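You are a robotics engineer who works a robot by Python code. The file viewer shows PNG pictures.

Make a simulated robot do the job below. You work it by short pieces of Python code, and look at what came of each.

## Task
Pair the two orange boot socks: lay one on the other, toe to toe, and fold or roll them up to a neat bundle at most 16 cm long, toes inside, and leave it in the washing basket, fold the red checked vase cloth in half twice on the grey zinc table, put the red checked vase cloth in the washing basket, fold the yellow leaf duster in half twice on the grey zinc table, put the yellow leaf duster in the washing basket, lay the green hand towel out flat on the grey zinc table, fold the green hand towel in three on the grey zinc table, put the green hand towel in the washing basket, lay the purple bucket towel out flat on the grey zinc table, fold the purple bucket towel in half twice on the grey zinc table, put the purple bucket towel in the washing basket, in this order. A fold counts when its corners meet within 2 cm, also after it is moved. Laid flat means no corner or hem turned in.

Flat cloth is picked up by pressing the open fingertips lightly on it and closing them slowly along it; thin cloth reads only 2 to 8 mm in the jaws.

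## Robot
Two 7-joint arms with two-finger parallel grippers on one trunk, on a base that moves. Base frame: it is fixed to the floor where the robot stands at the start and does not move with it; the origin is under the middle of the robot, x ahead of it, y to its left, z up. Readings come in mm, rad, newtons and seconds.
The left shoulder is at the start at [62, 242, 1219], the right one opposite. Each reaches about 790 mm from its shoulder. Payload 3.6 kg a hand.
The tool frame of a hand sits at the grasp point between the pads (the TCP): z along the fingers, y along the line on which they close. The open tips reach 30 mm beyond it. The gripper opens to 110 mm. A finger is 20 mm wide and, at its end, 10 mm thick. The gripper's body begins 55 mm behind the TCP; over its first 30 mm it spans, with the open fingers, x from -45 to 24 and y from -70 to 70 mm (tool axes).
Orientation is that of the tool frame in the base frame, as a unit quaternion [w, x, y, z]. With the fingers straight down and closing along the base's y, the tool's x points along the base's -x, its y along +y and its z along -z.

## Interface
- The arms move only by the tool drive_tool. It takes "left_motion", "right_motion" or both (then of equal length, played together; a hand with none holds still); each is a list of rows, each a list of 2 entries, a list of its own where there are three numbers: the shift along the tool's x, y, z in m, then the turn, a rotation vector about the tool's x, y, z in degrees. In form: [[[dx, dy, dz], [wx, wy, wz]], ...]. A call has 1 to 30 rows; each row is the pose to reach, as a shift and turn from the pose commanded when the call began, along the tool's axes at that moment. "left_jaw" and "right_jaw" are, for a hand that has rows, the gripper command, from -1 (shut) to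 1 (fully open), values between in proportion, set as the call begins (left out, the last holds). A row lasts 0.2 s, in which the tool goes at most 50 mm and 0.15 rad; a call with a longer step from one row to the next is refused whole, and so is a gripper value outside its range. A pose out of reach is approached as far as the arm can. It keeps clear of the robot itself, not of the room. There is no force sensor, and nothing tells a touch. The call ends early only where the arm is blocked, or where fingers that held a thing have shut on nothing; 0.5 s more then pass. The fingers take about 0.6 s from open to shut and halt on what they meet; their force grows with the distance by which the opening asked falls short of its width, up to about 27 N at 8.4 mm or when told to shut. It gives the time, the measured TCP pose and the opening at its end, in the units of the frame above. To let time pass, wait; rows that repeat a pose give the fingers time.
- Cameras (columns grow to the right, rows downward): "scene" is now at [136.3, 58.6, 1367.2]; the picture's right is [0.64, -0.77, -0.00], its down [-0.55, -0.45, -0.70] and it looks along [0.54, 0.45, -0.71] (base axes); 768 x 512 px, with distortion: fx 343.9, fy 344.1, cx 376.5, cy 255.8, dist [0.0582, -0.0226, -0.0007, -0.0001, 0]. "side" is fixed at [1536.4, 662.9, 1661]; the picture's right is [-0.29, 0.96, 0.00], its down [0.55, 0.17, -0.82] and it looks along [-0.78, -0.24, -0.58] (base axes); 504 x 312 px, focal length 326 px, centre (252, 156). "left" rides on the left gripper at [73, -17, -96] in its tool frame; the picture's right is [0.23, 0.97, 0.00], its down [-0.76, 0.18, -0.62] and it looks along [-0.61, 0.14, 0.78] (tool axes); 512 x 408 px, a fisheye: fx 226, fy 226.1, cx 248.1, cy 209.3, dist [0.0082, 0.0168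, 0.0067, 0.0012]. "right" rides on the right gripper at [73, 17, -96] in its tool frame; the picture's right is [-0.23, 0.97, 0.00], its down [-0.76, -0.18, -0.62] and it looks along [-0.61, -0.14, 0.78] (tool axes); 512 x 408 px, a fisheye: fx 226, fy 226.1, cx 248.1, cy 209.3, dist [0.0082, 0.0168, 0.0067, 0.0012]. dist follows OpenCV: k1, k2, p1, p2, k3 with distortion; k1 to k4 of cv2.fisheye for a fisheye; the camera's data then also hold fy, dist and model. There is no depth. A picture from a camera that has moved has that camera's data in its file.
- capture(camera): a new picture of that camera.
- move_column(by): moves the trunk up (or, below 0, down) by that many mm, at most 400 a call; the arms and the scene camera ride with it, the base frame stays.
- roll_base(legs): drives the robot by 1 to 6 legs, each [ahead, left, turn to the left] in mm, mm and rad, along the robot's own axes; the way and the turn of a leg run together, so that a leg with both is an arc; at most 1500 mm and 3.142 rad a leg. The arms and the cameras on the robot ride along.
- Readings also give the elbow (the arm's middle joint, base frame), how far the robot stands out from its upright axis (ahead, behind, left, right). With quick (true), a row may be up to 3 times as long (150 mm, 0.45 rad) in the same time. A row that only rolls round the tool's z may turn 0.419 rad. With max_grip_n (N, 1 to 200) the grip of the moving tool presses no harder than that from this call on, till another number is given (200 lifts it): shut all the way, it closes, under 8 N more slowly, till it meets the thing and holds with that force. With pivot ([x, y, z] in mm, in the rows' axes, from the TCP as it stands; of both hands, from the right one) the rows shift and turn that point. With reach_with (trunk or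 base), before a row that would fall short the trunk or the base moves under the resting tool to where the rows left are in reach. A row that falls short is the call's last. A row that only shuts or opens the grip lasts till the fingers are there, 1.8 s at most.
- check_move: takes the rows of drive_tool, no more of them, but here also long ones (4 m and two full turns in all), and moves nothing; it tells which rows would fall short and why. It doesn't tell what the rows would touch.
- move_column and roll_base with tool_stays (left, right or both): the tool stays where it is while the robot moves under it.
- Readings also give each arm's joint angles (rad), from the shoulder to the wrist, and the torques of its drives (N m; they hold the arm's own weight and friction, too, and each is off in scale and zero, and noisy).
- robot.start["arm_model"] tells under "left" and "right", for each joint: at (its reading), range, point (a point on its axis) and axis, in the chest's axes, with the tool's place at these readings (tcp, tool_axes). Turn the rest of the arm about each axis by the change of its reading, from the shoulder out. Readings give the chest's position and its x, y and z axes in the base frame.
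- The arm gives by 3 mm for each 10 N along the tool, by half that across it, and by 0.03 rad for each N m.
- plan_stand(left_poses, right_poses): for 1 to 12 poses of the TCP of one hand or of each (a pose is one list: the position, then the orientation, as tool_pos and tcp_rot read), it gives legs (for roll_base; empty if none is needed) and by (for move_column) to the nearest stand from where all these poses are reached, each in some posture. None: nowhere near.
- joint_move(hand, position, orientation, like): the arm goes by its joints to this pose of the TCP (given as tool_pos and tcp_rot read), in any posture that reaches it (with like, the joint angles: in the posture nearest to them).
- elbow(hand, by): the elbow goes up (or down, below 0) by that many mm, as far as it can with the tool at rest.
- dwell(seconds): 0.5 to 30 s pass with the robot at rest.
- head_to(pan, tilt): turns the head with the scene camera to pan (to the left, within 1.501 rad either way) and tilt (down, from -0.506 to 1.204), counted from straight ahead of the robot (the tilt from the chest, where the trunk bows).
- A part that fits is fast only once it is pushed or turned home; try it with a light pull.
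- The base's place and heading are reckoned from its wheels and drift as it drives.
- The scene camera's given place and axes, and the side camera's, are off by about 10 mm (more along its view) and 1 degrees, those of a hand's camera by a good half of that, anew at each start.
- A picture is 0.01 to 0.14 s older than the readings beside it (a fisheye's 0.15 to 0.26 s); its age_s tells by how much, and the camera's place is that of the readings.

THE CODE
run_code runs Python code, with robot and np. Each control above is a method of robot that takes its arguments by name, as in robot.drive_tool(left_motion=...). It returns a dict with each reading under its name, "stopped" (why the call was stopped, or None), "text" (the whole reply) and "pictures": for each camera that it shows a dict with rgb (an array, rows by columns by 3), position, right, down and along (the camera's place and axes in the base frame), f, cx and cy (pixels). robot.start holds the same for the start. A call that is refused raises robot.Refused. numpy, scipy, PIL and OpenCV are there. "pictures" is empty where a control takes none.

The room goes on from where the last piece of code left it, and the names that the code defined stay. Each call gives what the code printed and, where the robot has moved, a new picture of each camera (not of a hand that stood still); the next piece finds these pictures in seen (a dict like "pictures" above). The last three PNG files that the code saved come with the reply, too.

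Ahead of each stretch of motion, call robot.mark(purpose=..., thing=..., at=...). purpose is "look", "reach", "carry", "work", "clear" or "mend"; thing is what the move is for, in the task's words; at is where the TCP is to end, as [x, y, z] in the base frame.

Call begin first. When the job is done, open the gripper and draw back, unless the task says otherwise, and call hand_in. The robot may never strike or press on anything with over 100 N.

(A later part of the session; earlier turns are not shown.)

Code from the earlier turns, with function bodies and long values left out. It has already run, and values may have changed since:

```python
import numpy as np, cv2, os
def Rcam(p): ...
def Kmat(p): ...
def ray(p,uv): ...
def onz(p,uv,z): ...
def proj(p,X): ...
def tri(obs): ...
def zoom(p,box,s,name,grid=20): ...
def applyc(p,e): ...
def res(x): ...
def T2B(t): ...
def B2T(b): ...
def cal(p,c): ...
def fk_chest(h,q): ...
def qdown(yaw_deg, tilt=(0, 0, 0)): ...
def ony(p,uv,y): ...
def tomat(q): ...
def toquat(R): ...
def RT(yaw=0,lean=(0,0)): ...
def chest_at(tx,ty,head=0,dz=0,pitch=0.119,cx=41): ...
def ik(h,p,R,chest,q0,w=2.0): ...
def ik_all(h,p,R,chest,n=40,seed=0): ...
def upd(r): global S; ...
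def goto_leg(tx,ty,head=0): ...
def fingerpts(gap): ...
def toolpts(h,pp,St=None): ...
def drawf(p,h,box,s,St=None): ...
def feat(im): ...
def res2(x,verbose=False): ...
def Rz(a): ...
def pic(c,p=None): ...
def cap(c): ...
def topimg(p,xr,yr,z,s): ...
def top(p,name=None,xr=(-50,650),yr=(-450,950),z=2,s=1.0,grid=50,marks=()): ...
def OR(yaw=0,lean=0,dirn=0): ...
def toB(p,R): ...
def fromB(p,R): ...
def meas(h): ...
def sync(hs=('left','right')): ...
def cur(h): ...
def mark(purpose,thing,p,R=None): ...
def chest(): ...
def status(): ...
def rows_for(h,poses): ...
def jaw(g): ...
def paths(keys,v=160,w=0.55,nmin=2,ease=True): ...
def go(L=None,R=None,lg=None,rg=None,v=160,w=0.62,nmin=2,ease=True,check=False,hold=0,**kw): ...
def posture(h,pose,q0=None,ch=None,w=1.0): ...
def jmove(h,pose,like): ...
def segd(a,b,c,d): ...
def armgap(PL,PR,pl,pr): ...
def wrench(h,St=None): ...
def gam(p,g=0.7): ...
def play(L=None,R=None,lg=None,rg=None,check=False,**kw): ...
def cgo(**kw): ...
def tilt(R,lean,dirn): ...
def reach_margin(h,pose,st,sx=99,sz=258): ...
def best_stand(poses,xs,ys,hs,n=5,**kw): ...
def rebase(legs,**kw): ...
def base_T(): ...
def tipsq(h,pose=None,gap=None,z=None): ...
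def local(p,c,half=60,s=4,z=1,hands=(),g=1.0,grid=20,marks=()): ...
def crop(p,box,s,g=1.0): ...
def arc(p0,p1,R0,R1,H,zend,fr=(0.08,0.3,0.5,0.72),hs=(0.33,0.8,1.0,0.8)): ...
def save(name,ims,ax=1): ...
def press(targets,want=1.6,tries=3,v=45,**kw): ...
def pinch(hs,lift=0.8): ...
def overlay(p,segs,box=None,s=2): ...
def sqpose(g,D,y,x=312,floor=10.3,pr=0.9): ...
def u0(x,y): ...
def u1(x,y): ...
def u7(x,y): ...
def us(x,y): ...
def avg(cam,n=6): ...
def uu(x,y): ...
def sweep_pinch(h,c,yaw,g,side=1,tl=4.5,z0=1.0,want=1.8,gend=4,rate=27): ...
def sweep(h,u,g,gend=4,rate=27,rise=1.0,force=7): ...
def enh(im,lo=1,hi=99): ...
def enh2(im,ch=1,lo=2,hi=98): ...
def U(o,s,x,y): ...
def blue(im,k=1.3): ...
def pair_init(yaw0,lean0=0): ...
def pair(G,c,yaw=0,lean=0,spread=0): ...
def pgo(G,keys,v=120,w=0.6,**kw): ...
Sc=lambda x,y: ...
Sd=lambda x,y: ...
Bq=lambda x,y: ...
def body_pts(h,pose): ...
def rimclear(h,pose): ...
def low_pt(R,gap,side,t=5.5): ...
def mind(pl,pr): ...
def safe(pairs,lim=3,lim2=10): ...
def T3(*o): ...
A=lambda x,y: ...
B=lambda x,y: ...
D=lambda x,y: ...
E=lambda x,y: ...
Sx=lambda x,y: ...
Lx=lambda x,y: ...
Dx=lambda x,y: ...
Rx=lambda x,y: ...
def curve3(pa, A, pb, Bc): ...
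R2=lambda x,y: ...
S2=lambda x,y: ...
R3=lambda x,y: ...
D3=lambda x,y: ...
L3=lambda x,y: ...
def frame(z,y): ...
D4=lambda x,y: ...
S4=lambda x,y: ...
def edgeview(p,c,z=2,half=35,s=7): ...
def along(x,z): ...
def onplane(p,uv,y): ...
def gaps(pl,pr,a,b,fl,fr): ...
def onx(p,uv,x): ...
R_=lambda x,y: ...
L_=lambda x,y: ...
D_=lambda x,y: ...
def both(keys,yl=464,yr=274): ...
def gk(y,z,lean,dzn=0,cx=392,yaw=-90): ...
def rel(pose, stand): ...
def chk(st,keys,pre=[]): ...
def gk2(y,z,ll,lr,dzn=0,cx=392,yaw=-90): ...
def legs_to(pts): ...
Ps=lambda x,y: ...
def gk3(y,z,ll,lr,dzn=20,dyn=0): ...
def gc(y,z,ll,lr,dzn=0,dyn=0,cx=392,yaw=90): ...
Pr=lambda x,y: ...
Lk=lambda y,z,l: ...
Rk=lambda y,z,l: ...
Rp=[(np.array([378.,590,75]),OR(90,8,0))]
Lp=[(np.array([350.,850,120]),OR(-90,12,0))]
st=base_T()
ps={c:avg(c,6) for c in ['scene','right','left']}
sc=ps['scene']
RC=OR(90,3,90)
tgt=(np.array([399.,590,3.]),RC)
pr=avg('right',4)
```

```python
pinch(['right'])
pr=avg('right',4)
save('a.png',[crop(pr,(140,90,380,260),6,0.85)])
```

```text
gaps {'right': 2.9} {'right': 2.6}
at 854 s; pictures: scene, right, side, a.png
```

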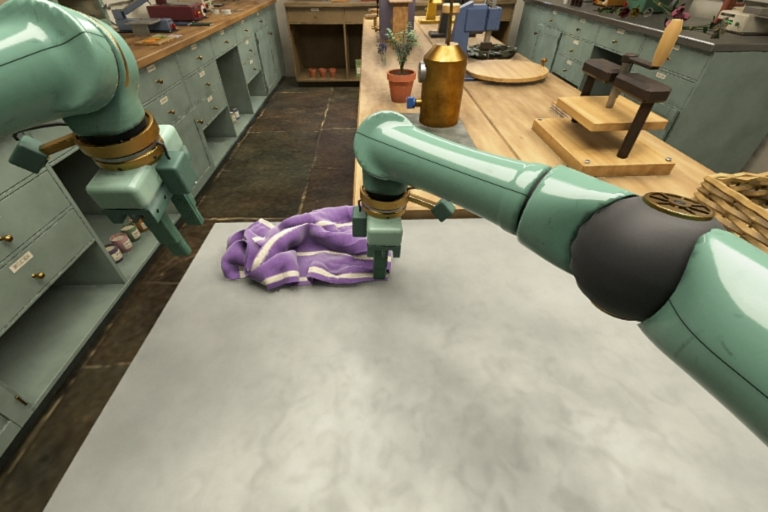

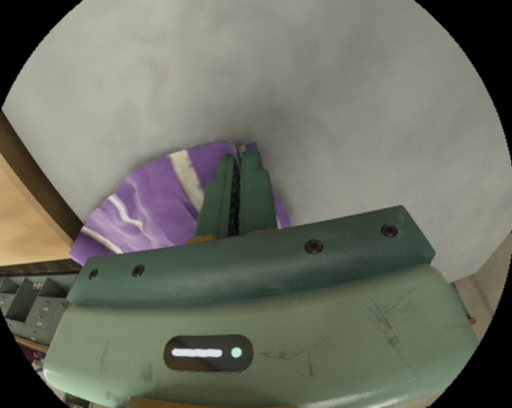

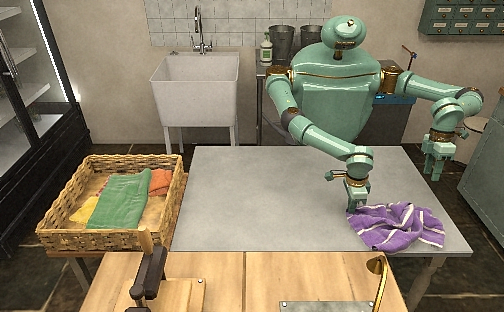

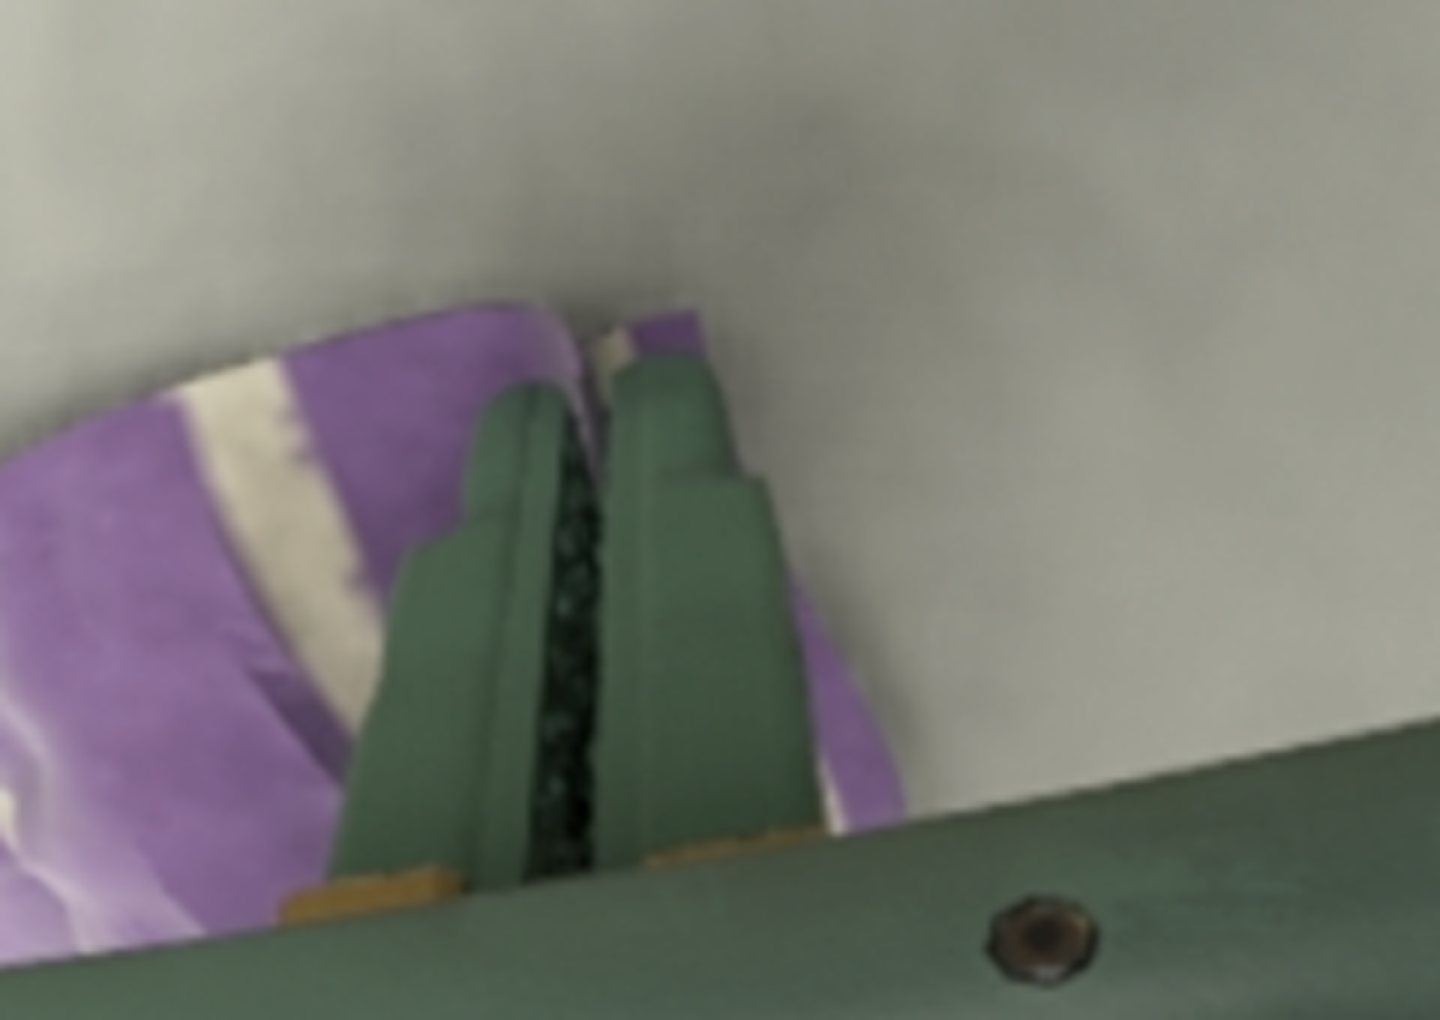

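```python
Rp=[(np.array([385.,590,70]),OR(90,8,0)),(np.array([320.,570,180]),OR(90,25,0)),(np.array([255.,530,265]),OR(90,45,0))]
Lp=[(np.array([330.,850,125]),OR(-90,14,-30)),(np.array([280.,830,135]),OR(-90,35,-80)),(np.array([250.,790,150]),OR(-90,55,-90))]
st=base_T(); print([(round(reach_margin('left',l,st)),round(reach_margin('right',r,st)),round(mind(l,r))) for l,r in zip(Lp,Rp)])
mark('work','purple bucket towel',(255,530,495),Rp[-1][1])
cgo(L=Lp,R=Rp,v=170)
r=upd(robot.move_column(by=230,tool_stays='left')); print(r['stopped']); sync()
status()
ps={c:avg(c,4) for c in ['scene','side','right','left']}
save('a.png',[crop(ps['side'],(290,20,460,230),6,0.9)])
```

```text
[(158, 42, 182), (172, 148, 225), (165, 93, 265)]
None
left tip [250.  790.  149.5] err [0. 0. 0.] rot [0. 0. 0.] gap 42.4 q [ 0.96  0.85 -1.22  1.29  2.57 -1.28 -1.2 ] tau [12.2  4.7  4.3  3.6  0.4  0.4  0.1] el [ -13. 1058.  360.]
right tip [253.3 530.9 494.1] err [0. 0. 0.] rot [0. 0. 0.] gap 2.6 q [ 2.24  0.45 -1.72  1.98  1.86 -1.71  0.51] tau [12.4 -0.2  6.7 -3.8 -1.  -0.2 -0.1] el [ 38. 248. 659.]
at 863 s; pictures: scene, right, left, side, a.png
```

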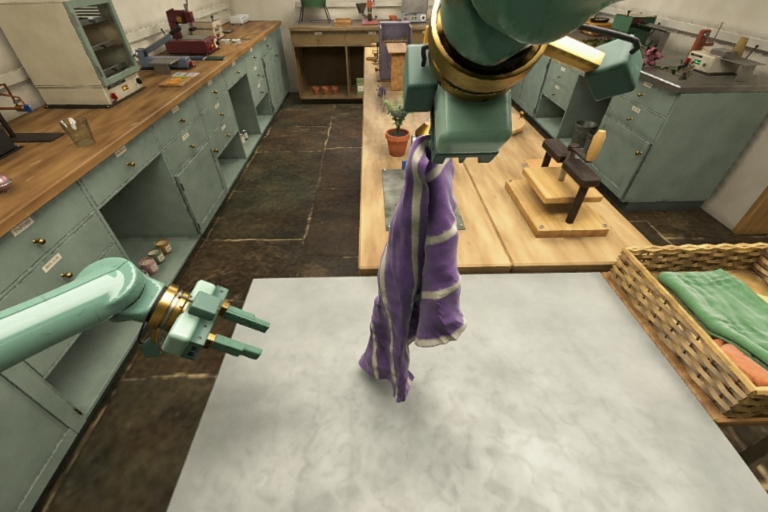

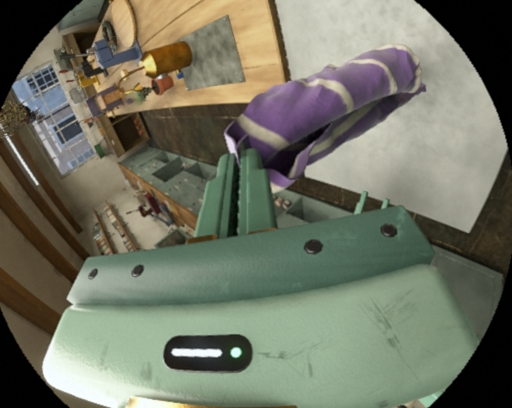

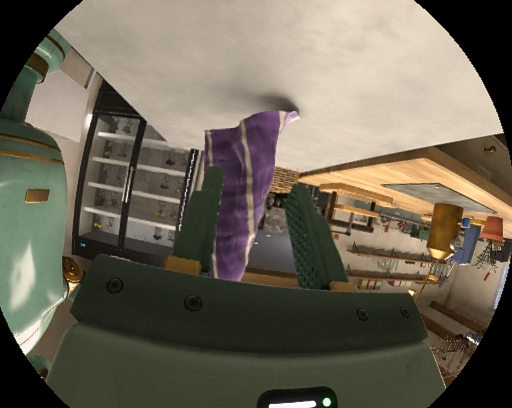

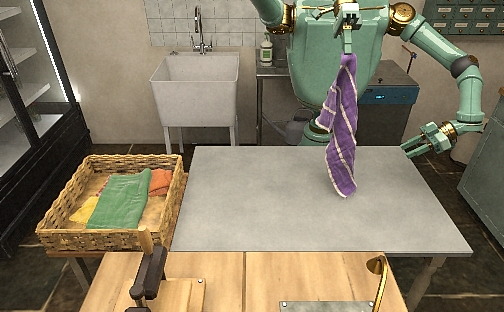

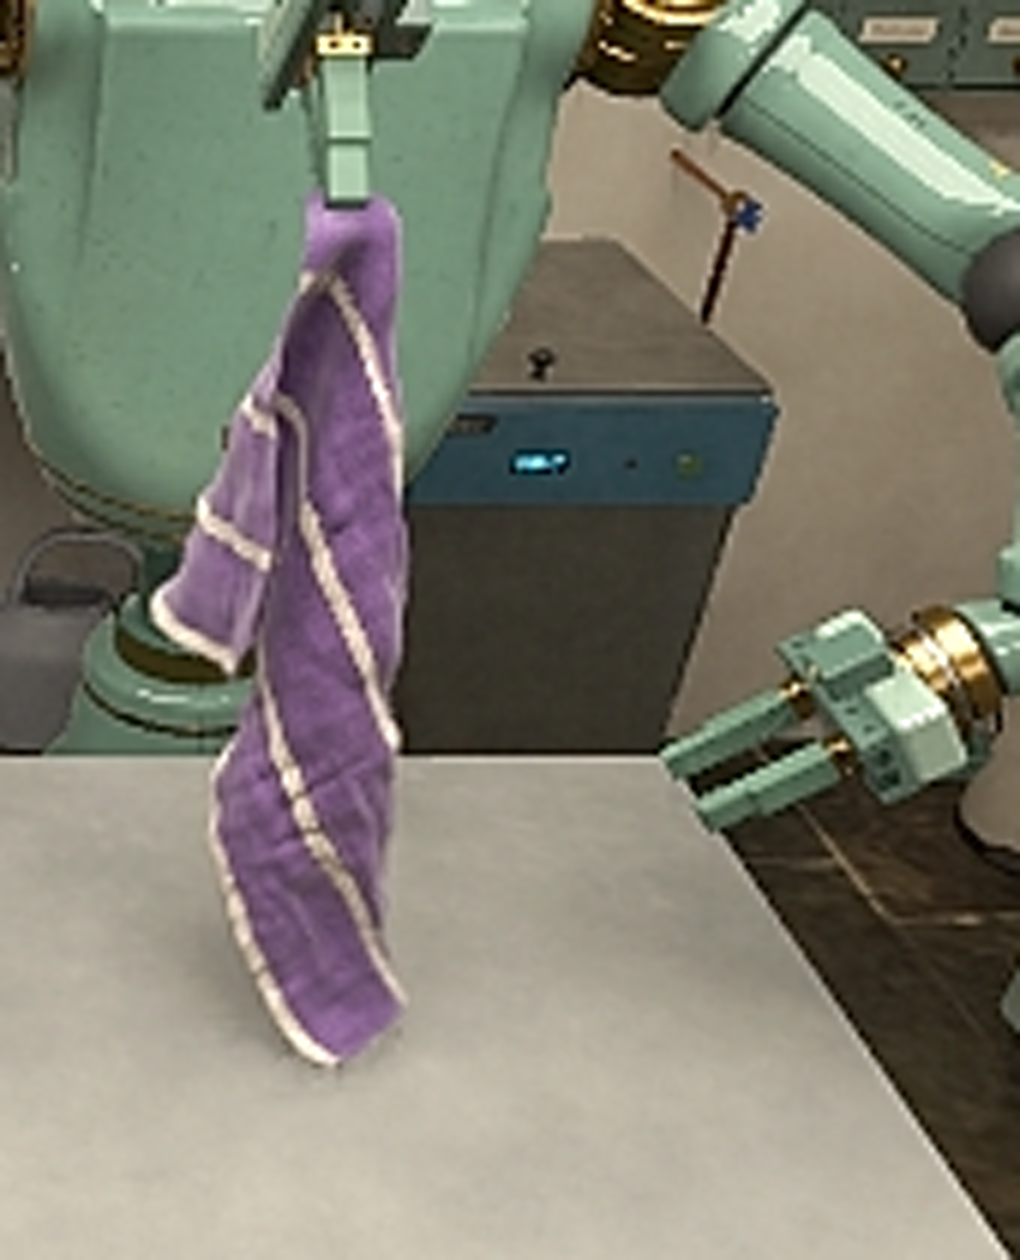

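```python
ps={c:avg(c,6) for c in ['scene','side','right','left']}
save('a.png',[crop(ps['scene'],(340,130,490,420),5,0.75)])
save('b.png',[crop(ps['left'],(180,95,320,290),7,0.75)])
save('c.png',[crop(ps['right'],(215,30,440,200),7,0.75)])
```

```text
at 863 s; pictures: a.png, b.png, c.png
```

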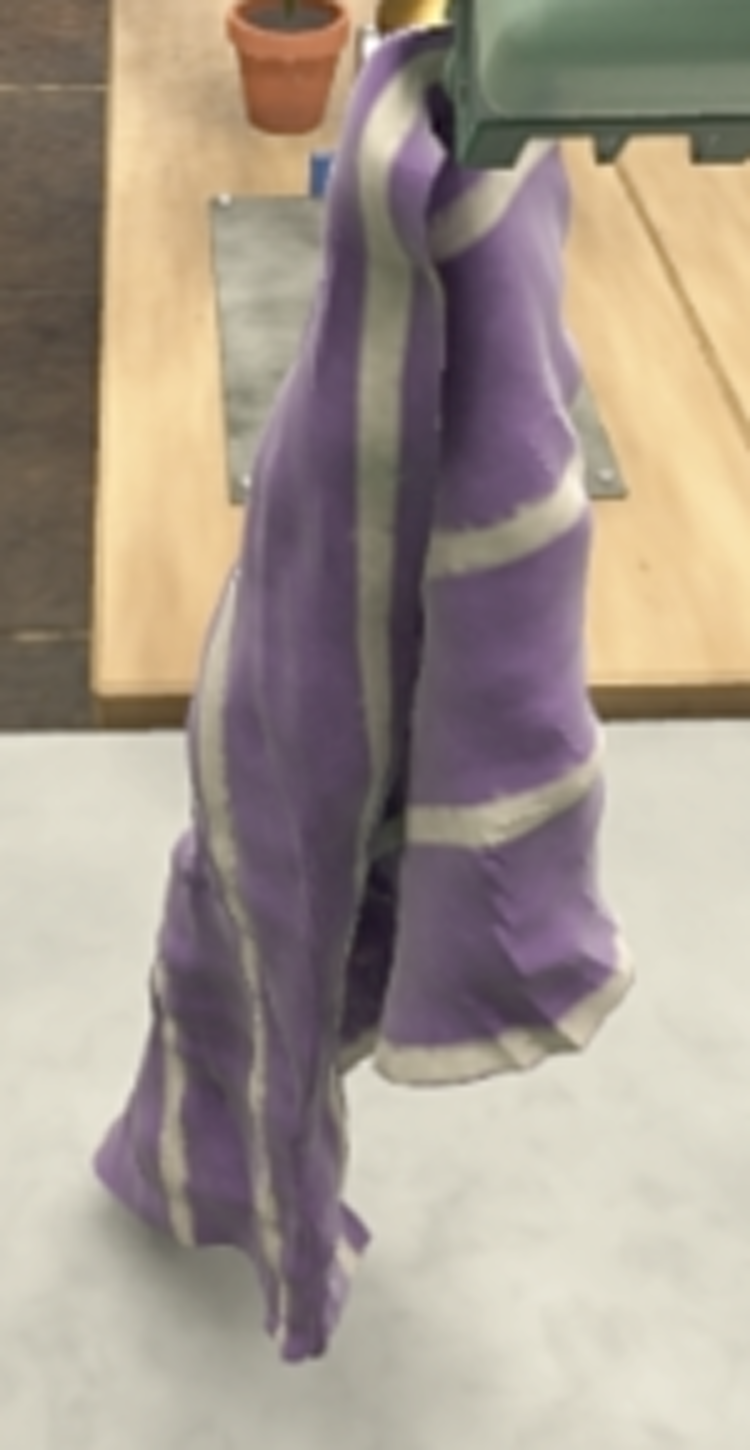

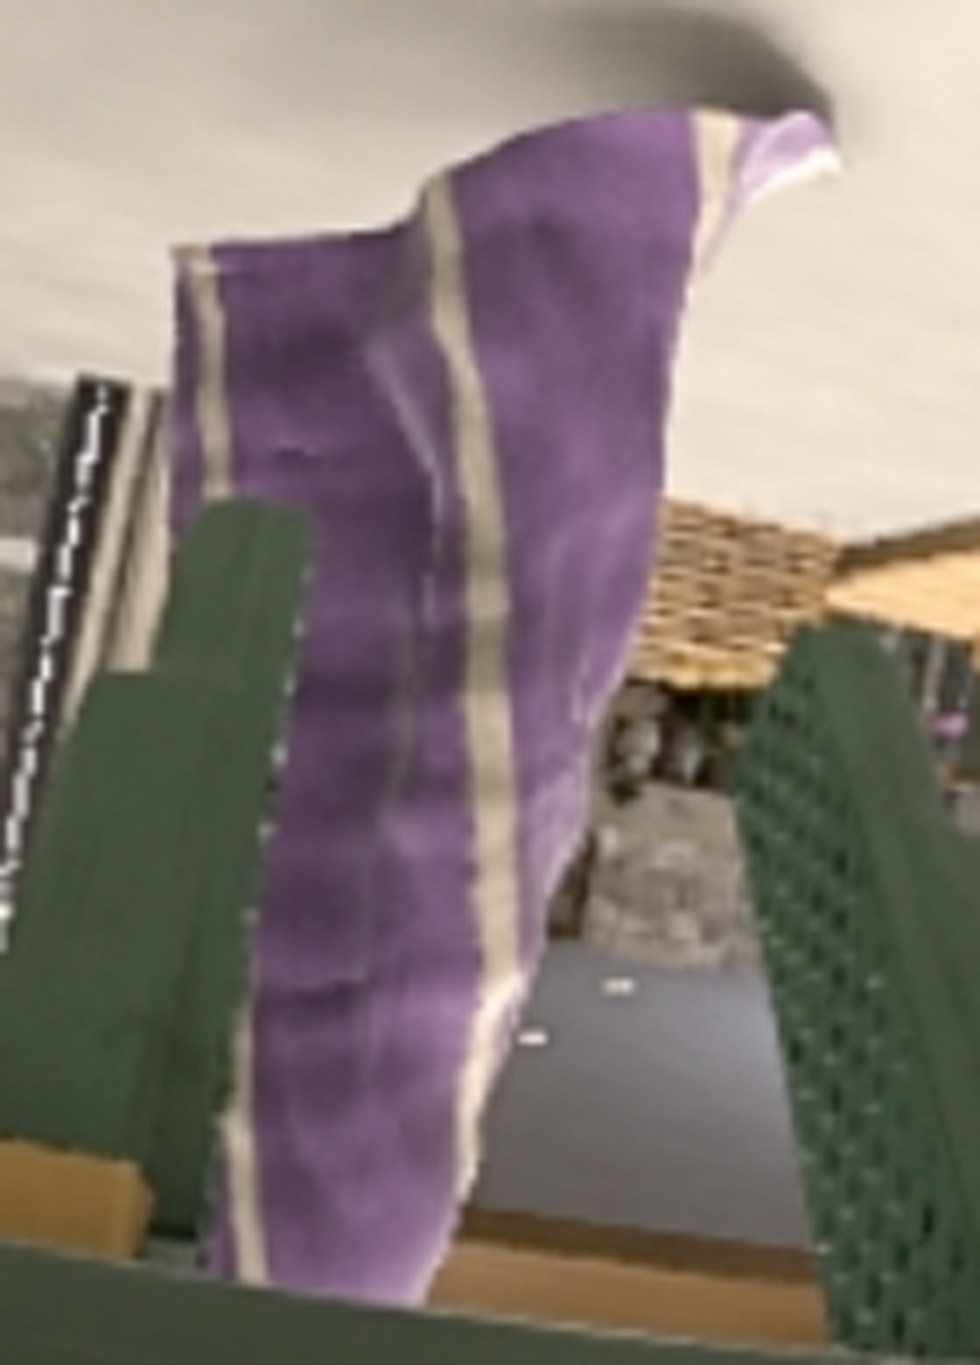

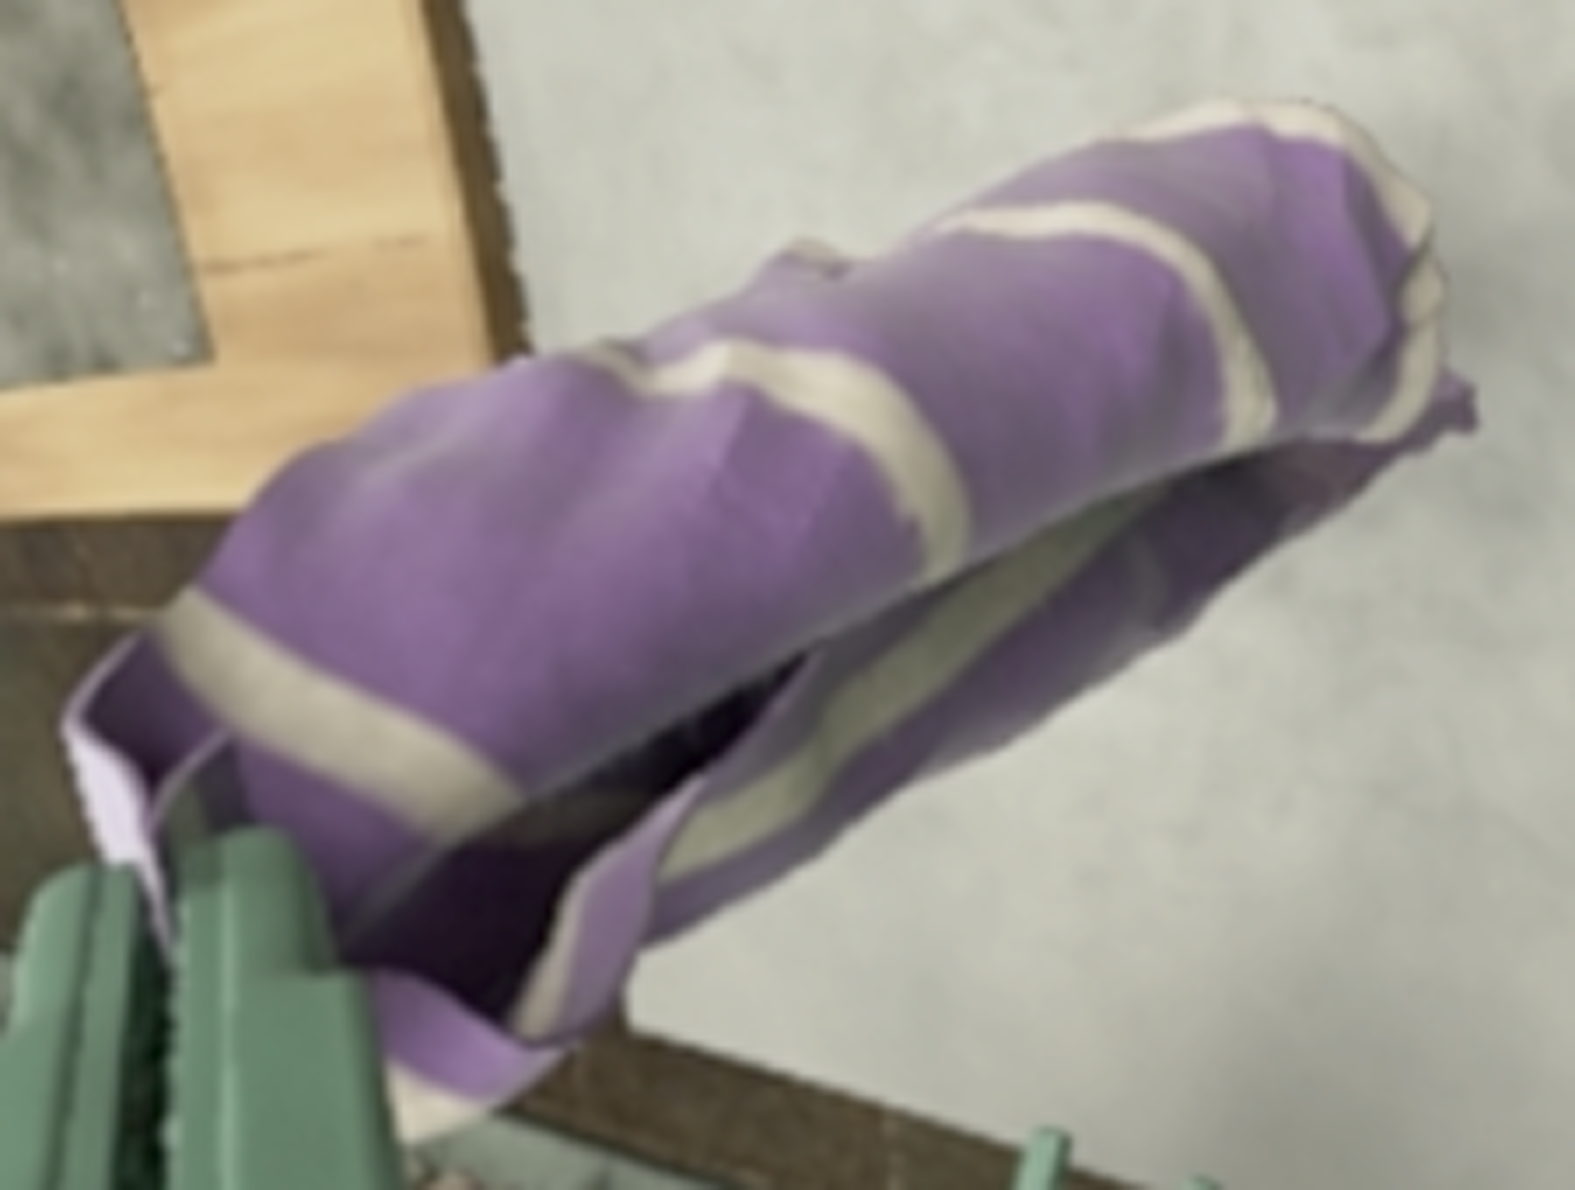

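```python
sc,pl,pr,sd=ps['scene'],ps['left'],ps['right'],ps['side']
Sx=lambda x,y:(sc,U((340,130),5,x,y)); Lx=lambda x,y:(pl,U((180,95),7,x,y)); Rx=lambda x,y:(pr,U((215,30),7,x,y)); Dx=lambda x,y:(sd,U((290,20),6,x,y))
print('stripe2 end',T3(Sx(280,1340),Lx(203,255)))
print('stripe3 end',T3(Sx(185,1243),Lx(437,180)))
print('fold',T3(Sx(305,1360),Lx(175,250)),T3(Sx(305,1360),Rx(1475,428)))
print('C4',T3(Sx(370,1245),Rx(1470,385)),T3(Sx(370,1245),Rx(1440,368)))
print('C2',T3(Sx(378,1075),Rx(1360,440)))
print('C3',T3(Lx(838,165),Dx(335,1062)))
print('stripe4 end',T3(Lx(718,112),Dx(402,1005)))
print('C2 bulge',T3(Sx(630,975),Rx(1280,100)),T3(Sx(630,975),Dx(153,605)))
for z in (80,100,120,140): print(z,onz(sc,[Sx(370,1245)[1]],z).round(), proj(pl,onz(sc,[Sx(370,1245)[1]],z)).round(1),proj(pr,onz(sc,[Sx(370,1245)[1]],z)).round(1),proj(sd,onz(sc,[Sx(370,1245)[1]],z)).round(1))
save('a.png',[crop(sc,(350,330,430,410),16,0.7)])
save('b.png',[crop(pr,(390,55,440,115),20,0.7)])
```

```text
stripe2 end (array([192.1, 565.8,  61. ]), array([0., 0.]))
stripe3 end (array([240.3, 597.9,  41.9]), array([0.6, 0.6]))
fold (array([185.1, 557.7,  59.3]), array([0.8, 0.8])) (array([192. , 559.7,  51.4]), array([3.4, 3.4]))
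C4 (array([189.7, 538.6, 125.2]), array([0.4, 0.4])) (array([198.8, 537.3, 110. ]), array([0.2, 0.2]))
C2 (array([205.4, 540.6, 195.7]), array([1.3, 1.3]))
C3 (array([336.2, 585. ,   5.3]), array([4.8, 4.8]))
stripe4 end (array([297.3, 631.6,  19.4]), array([7.1, 7.1]))
C2 bulge (array([216.1, 468.6, 229. ]), array([2.1, 2.1])) (array([206.7, 471.6, 239.7]), array([1.2, 1.2]))
80 [[216. 534.  80.]] [[220.2 148.6]] [[413.4  76.8]] [[326.9 158.9]]
100 [[204. 536. 100.]] [[211.4 158.1]] [[418.   80.2]] [[327.7 152.8]]
120 [[193. 538. 120.]] [[202.5 167.8]] [[422.9  83.9]] [[328.5 146.6]]
140 [[181. 541. 140.]] [[193.5 177.9]] [[428.3  88. ]] [[329.2 140.5]]
at 863 s; pictures: a.png, b.png
```

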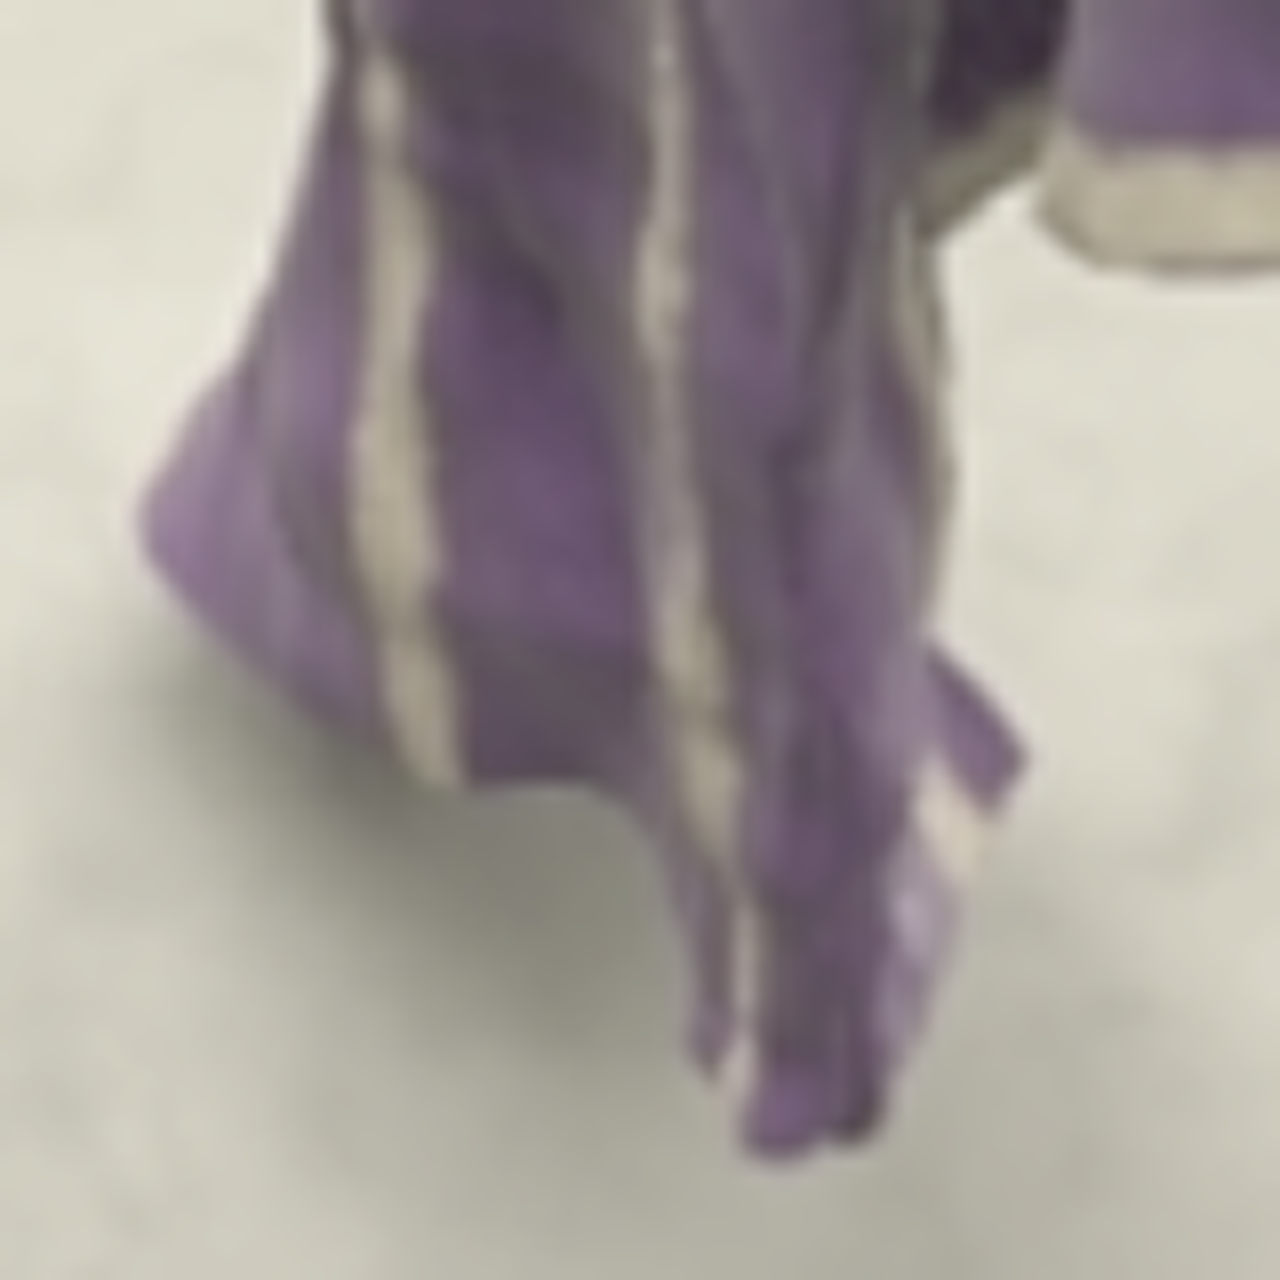

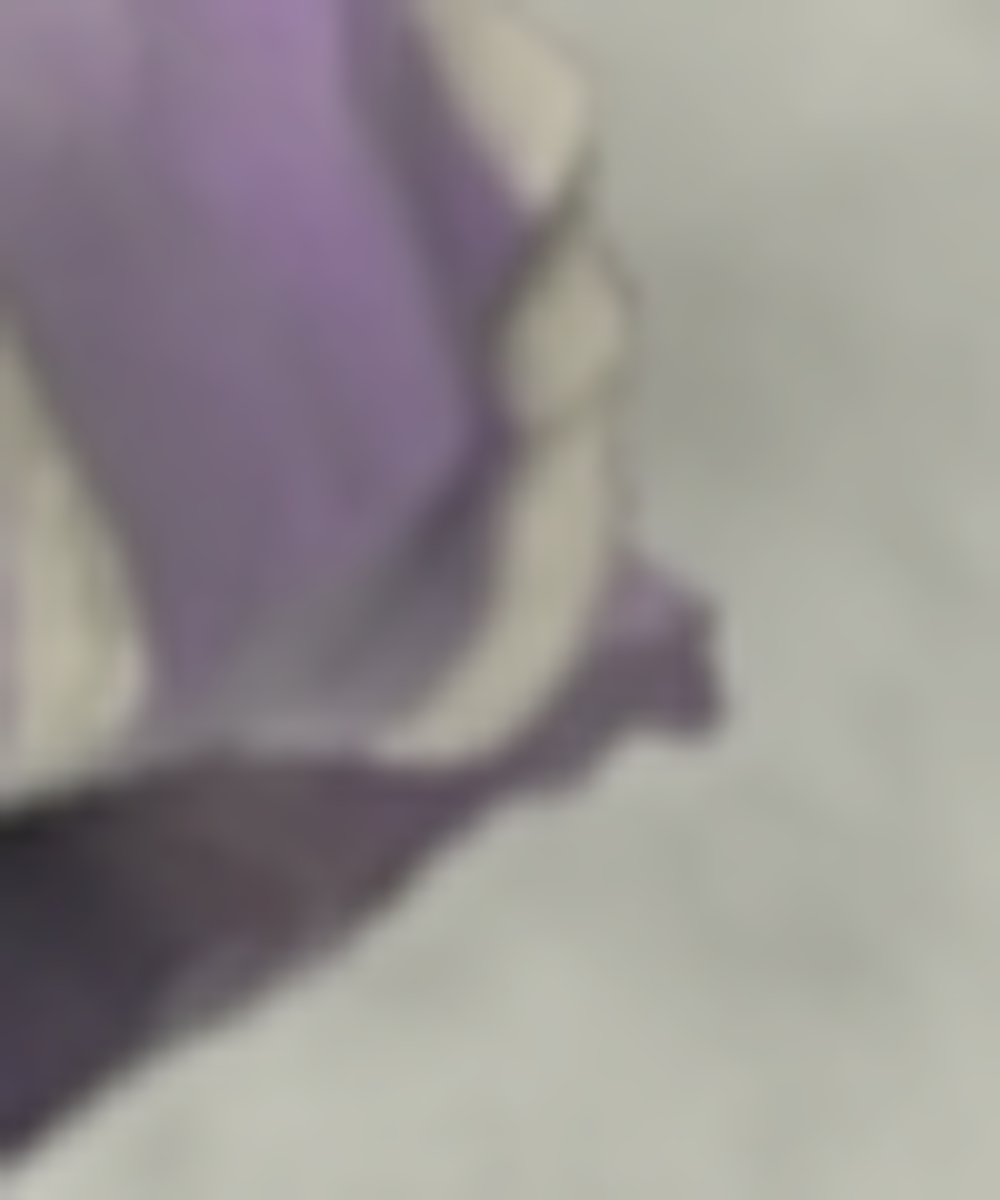

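```python
R0=cur('right')[1]
def Rh(a,l): return Rz(np.radians(a))@OR(90,l,0)
for tip,l in [((215,550,565),45),((215,550,565),60),((190,550,565),45),((215,550,565),30)]:
    Rp=[(np.array([245.,533,530]),Rh(8,45)),(np.array([(245+tip[0])/2,542,558]),Rh(60,(45+l)/2)),(np.array(tip,float),Rh(115,l))]
    print(tip,l,go(R=Rp,check=True)[:260])
for z in (140,):
  for l in (80,90):
    Lp=[(np.array([225.,700,z+5]),OR(-90,l-5,-90)),(np.array([225.,520,z]),OR(-90,l,-90))]
    print(z,l,go(L=Lp,check=True)[:260],[round(P[:,2].min()) for P in body_pts('left',Lp[-1])])
```

```text
check (18 rows): right hand would fall short: row 17, 18 (row 17: joint 5 at its end (1 is at the shoulder); short by 1.0 mm and 0.07 rad; another posture of the arm reaches the last pose; with reach_with the robot looks for a place from which the rows are in reach)
(215, 550, 565) 45 right hand would fall short: row 17, 18 (row 17: joint 5 at its end (1 is at the shoulder); short by 1.0 mm and 0.07 rad; another posture of the arm reaches the last pose; with reach_with the robot looks for a place from which the rows are in reach)
check (18 rows): right hand would fall short: row 18 (row 18: joint 5 at its end (1 is at the shoulder); short by 2.0 mm and 0.07 rad; another posture of the arm reaches the last pose; with reach_with the robot looks for a place from which the rows are in reach)
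(215, 550, 565) 60 right hand would fall short: row 18 (row 18: joint 5 at its end (1 is at the shoulder); short by 2.0 mm and 0.07 rad; another posture of the arm reaches the last pose; with reach_with the robot looks for a place from which the rows are in reach)
check (18 rows): right hand would fall short: row 17, 18 (row 17: joint 5 at its end (1 is at the shoulder); short by 1.0 mm and 0.07 rad; another posture of the arm reaches the last pose; with reach_with the robot looks for a place from which the rows are in reach)
(190, 550, 565) 45 right hand would fall short: row 17, 18 (row 17: joint 5 at its end (1 is at the shoulder); short by 1.0 mm and 0.07 rad; another posture of the arm reaches the last pose; with reach_with the robot looks for a place from which the rows are in reach)
check (18 rows): right hand would fall short: row 17, 18 (row 17: joint 5 at its end (1 is at the shoulder); short by 4.0 mm and 0.14 rad; another posture of the arm reaches the last pose; with reach_with the robot looks for a place from which the rows are in reach)
(215, 550, 565) 30 right hand would fall short: row 17, 18 (row 17: joint 5 at its end (1 is at the shoulder); short by 4.0 mm and 0.14 rad; another posture of the arm reaches the last pose; with reach_with the robot looks for a place from which the rows are in reach)
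140 80 every row is in reach [131, 61]
140 90 every row is in reach [116, 40]
at 863 s; pictures: scene, side
```

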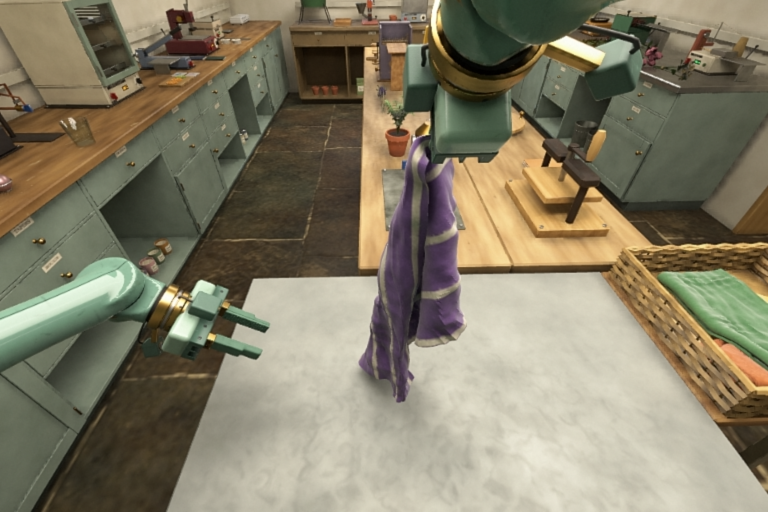

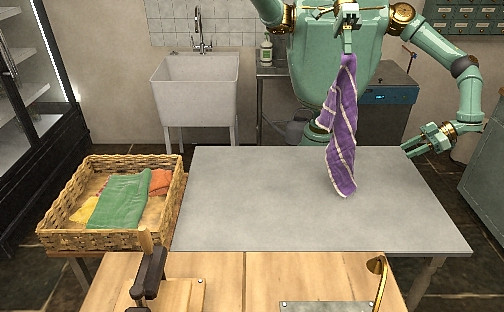

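```python
Rp=[(np.array([245.,533,530]),Rh(8,45)),(np.array([230.,540,558]),Rh(55,48)),(np.array([215.,545,565]),Rh(100,50))]
Lp=[(np.array([245.,780,150]),OR(-90,58,-90)),(np.array([235.,750,150]),OR(-90,70,-90)),(np.array([225.,715,148]),OR(-90,82,-90))]
mark('work','purple bucket towel',Rp[-1][0],Rp[-1][1])
cgo(R=Rp,L=Lp,v=110,w=0.55)
status()
import time
ps={c:avg(c,3) for c in ['scene','side','right','left']}
save('a.png',[crop(ps['scene'],(320,100,490,420),5,0.75)])
save('b.png',[crop(ps['left'],(140,60,360,290),6,0.75)])
save('c.png',[crop(ps['side'],(290,0,460,210),6,0.9)])
```

```text
left tip [225.6 714.5 148.5] err [ 0.6 -0.5  0.5] rot [0.2 0.1 0.2] gap 42.4 q [ 0.51  0.52 -0.58  1.17  2.61 -1.54 -1.26] tau [11.6  4.4  2.9  7.3  0.7  0.3  0.1] el [-51. 983. 254.]
right tip [215.6 544.3 565.5] err [ 0.6 -0.7  0.5] rot [-0.4  0.2  0.2] gap 2.6 q [ 1.76  0.56 -1.07  1.4   2.82 -1.85 -1.67] tau [14.9 -0.4  7.3 -0.3  0.2  0.8 -0. ] el [ 70. 215. 547.]
at 869 s; pictures: scene, right, left, side, a.png, b.png, c.png
```

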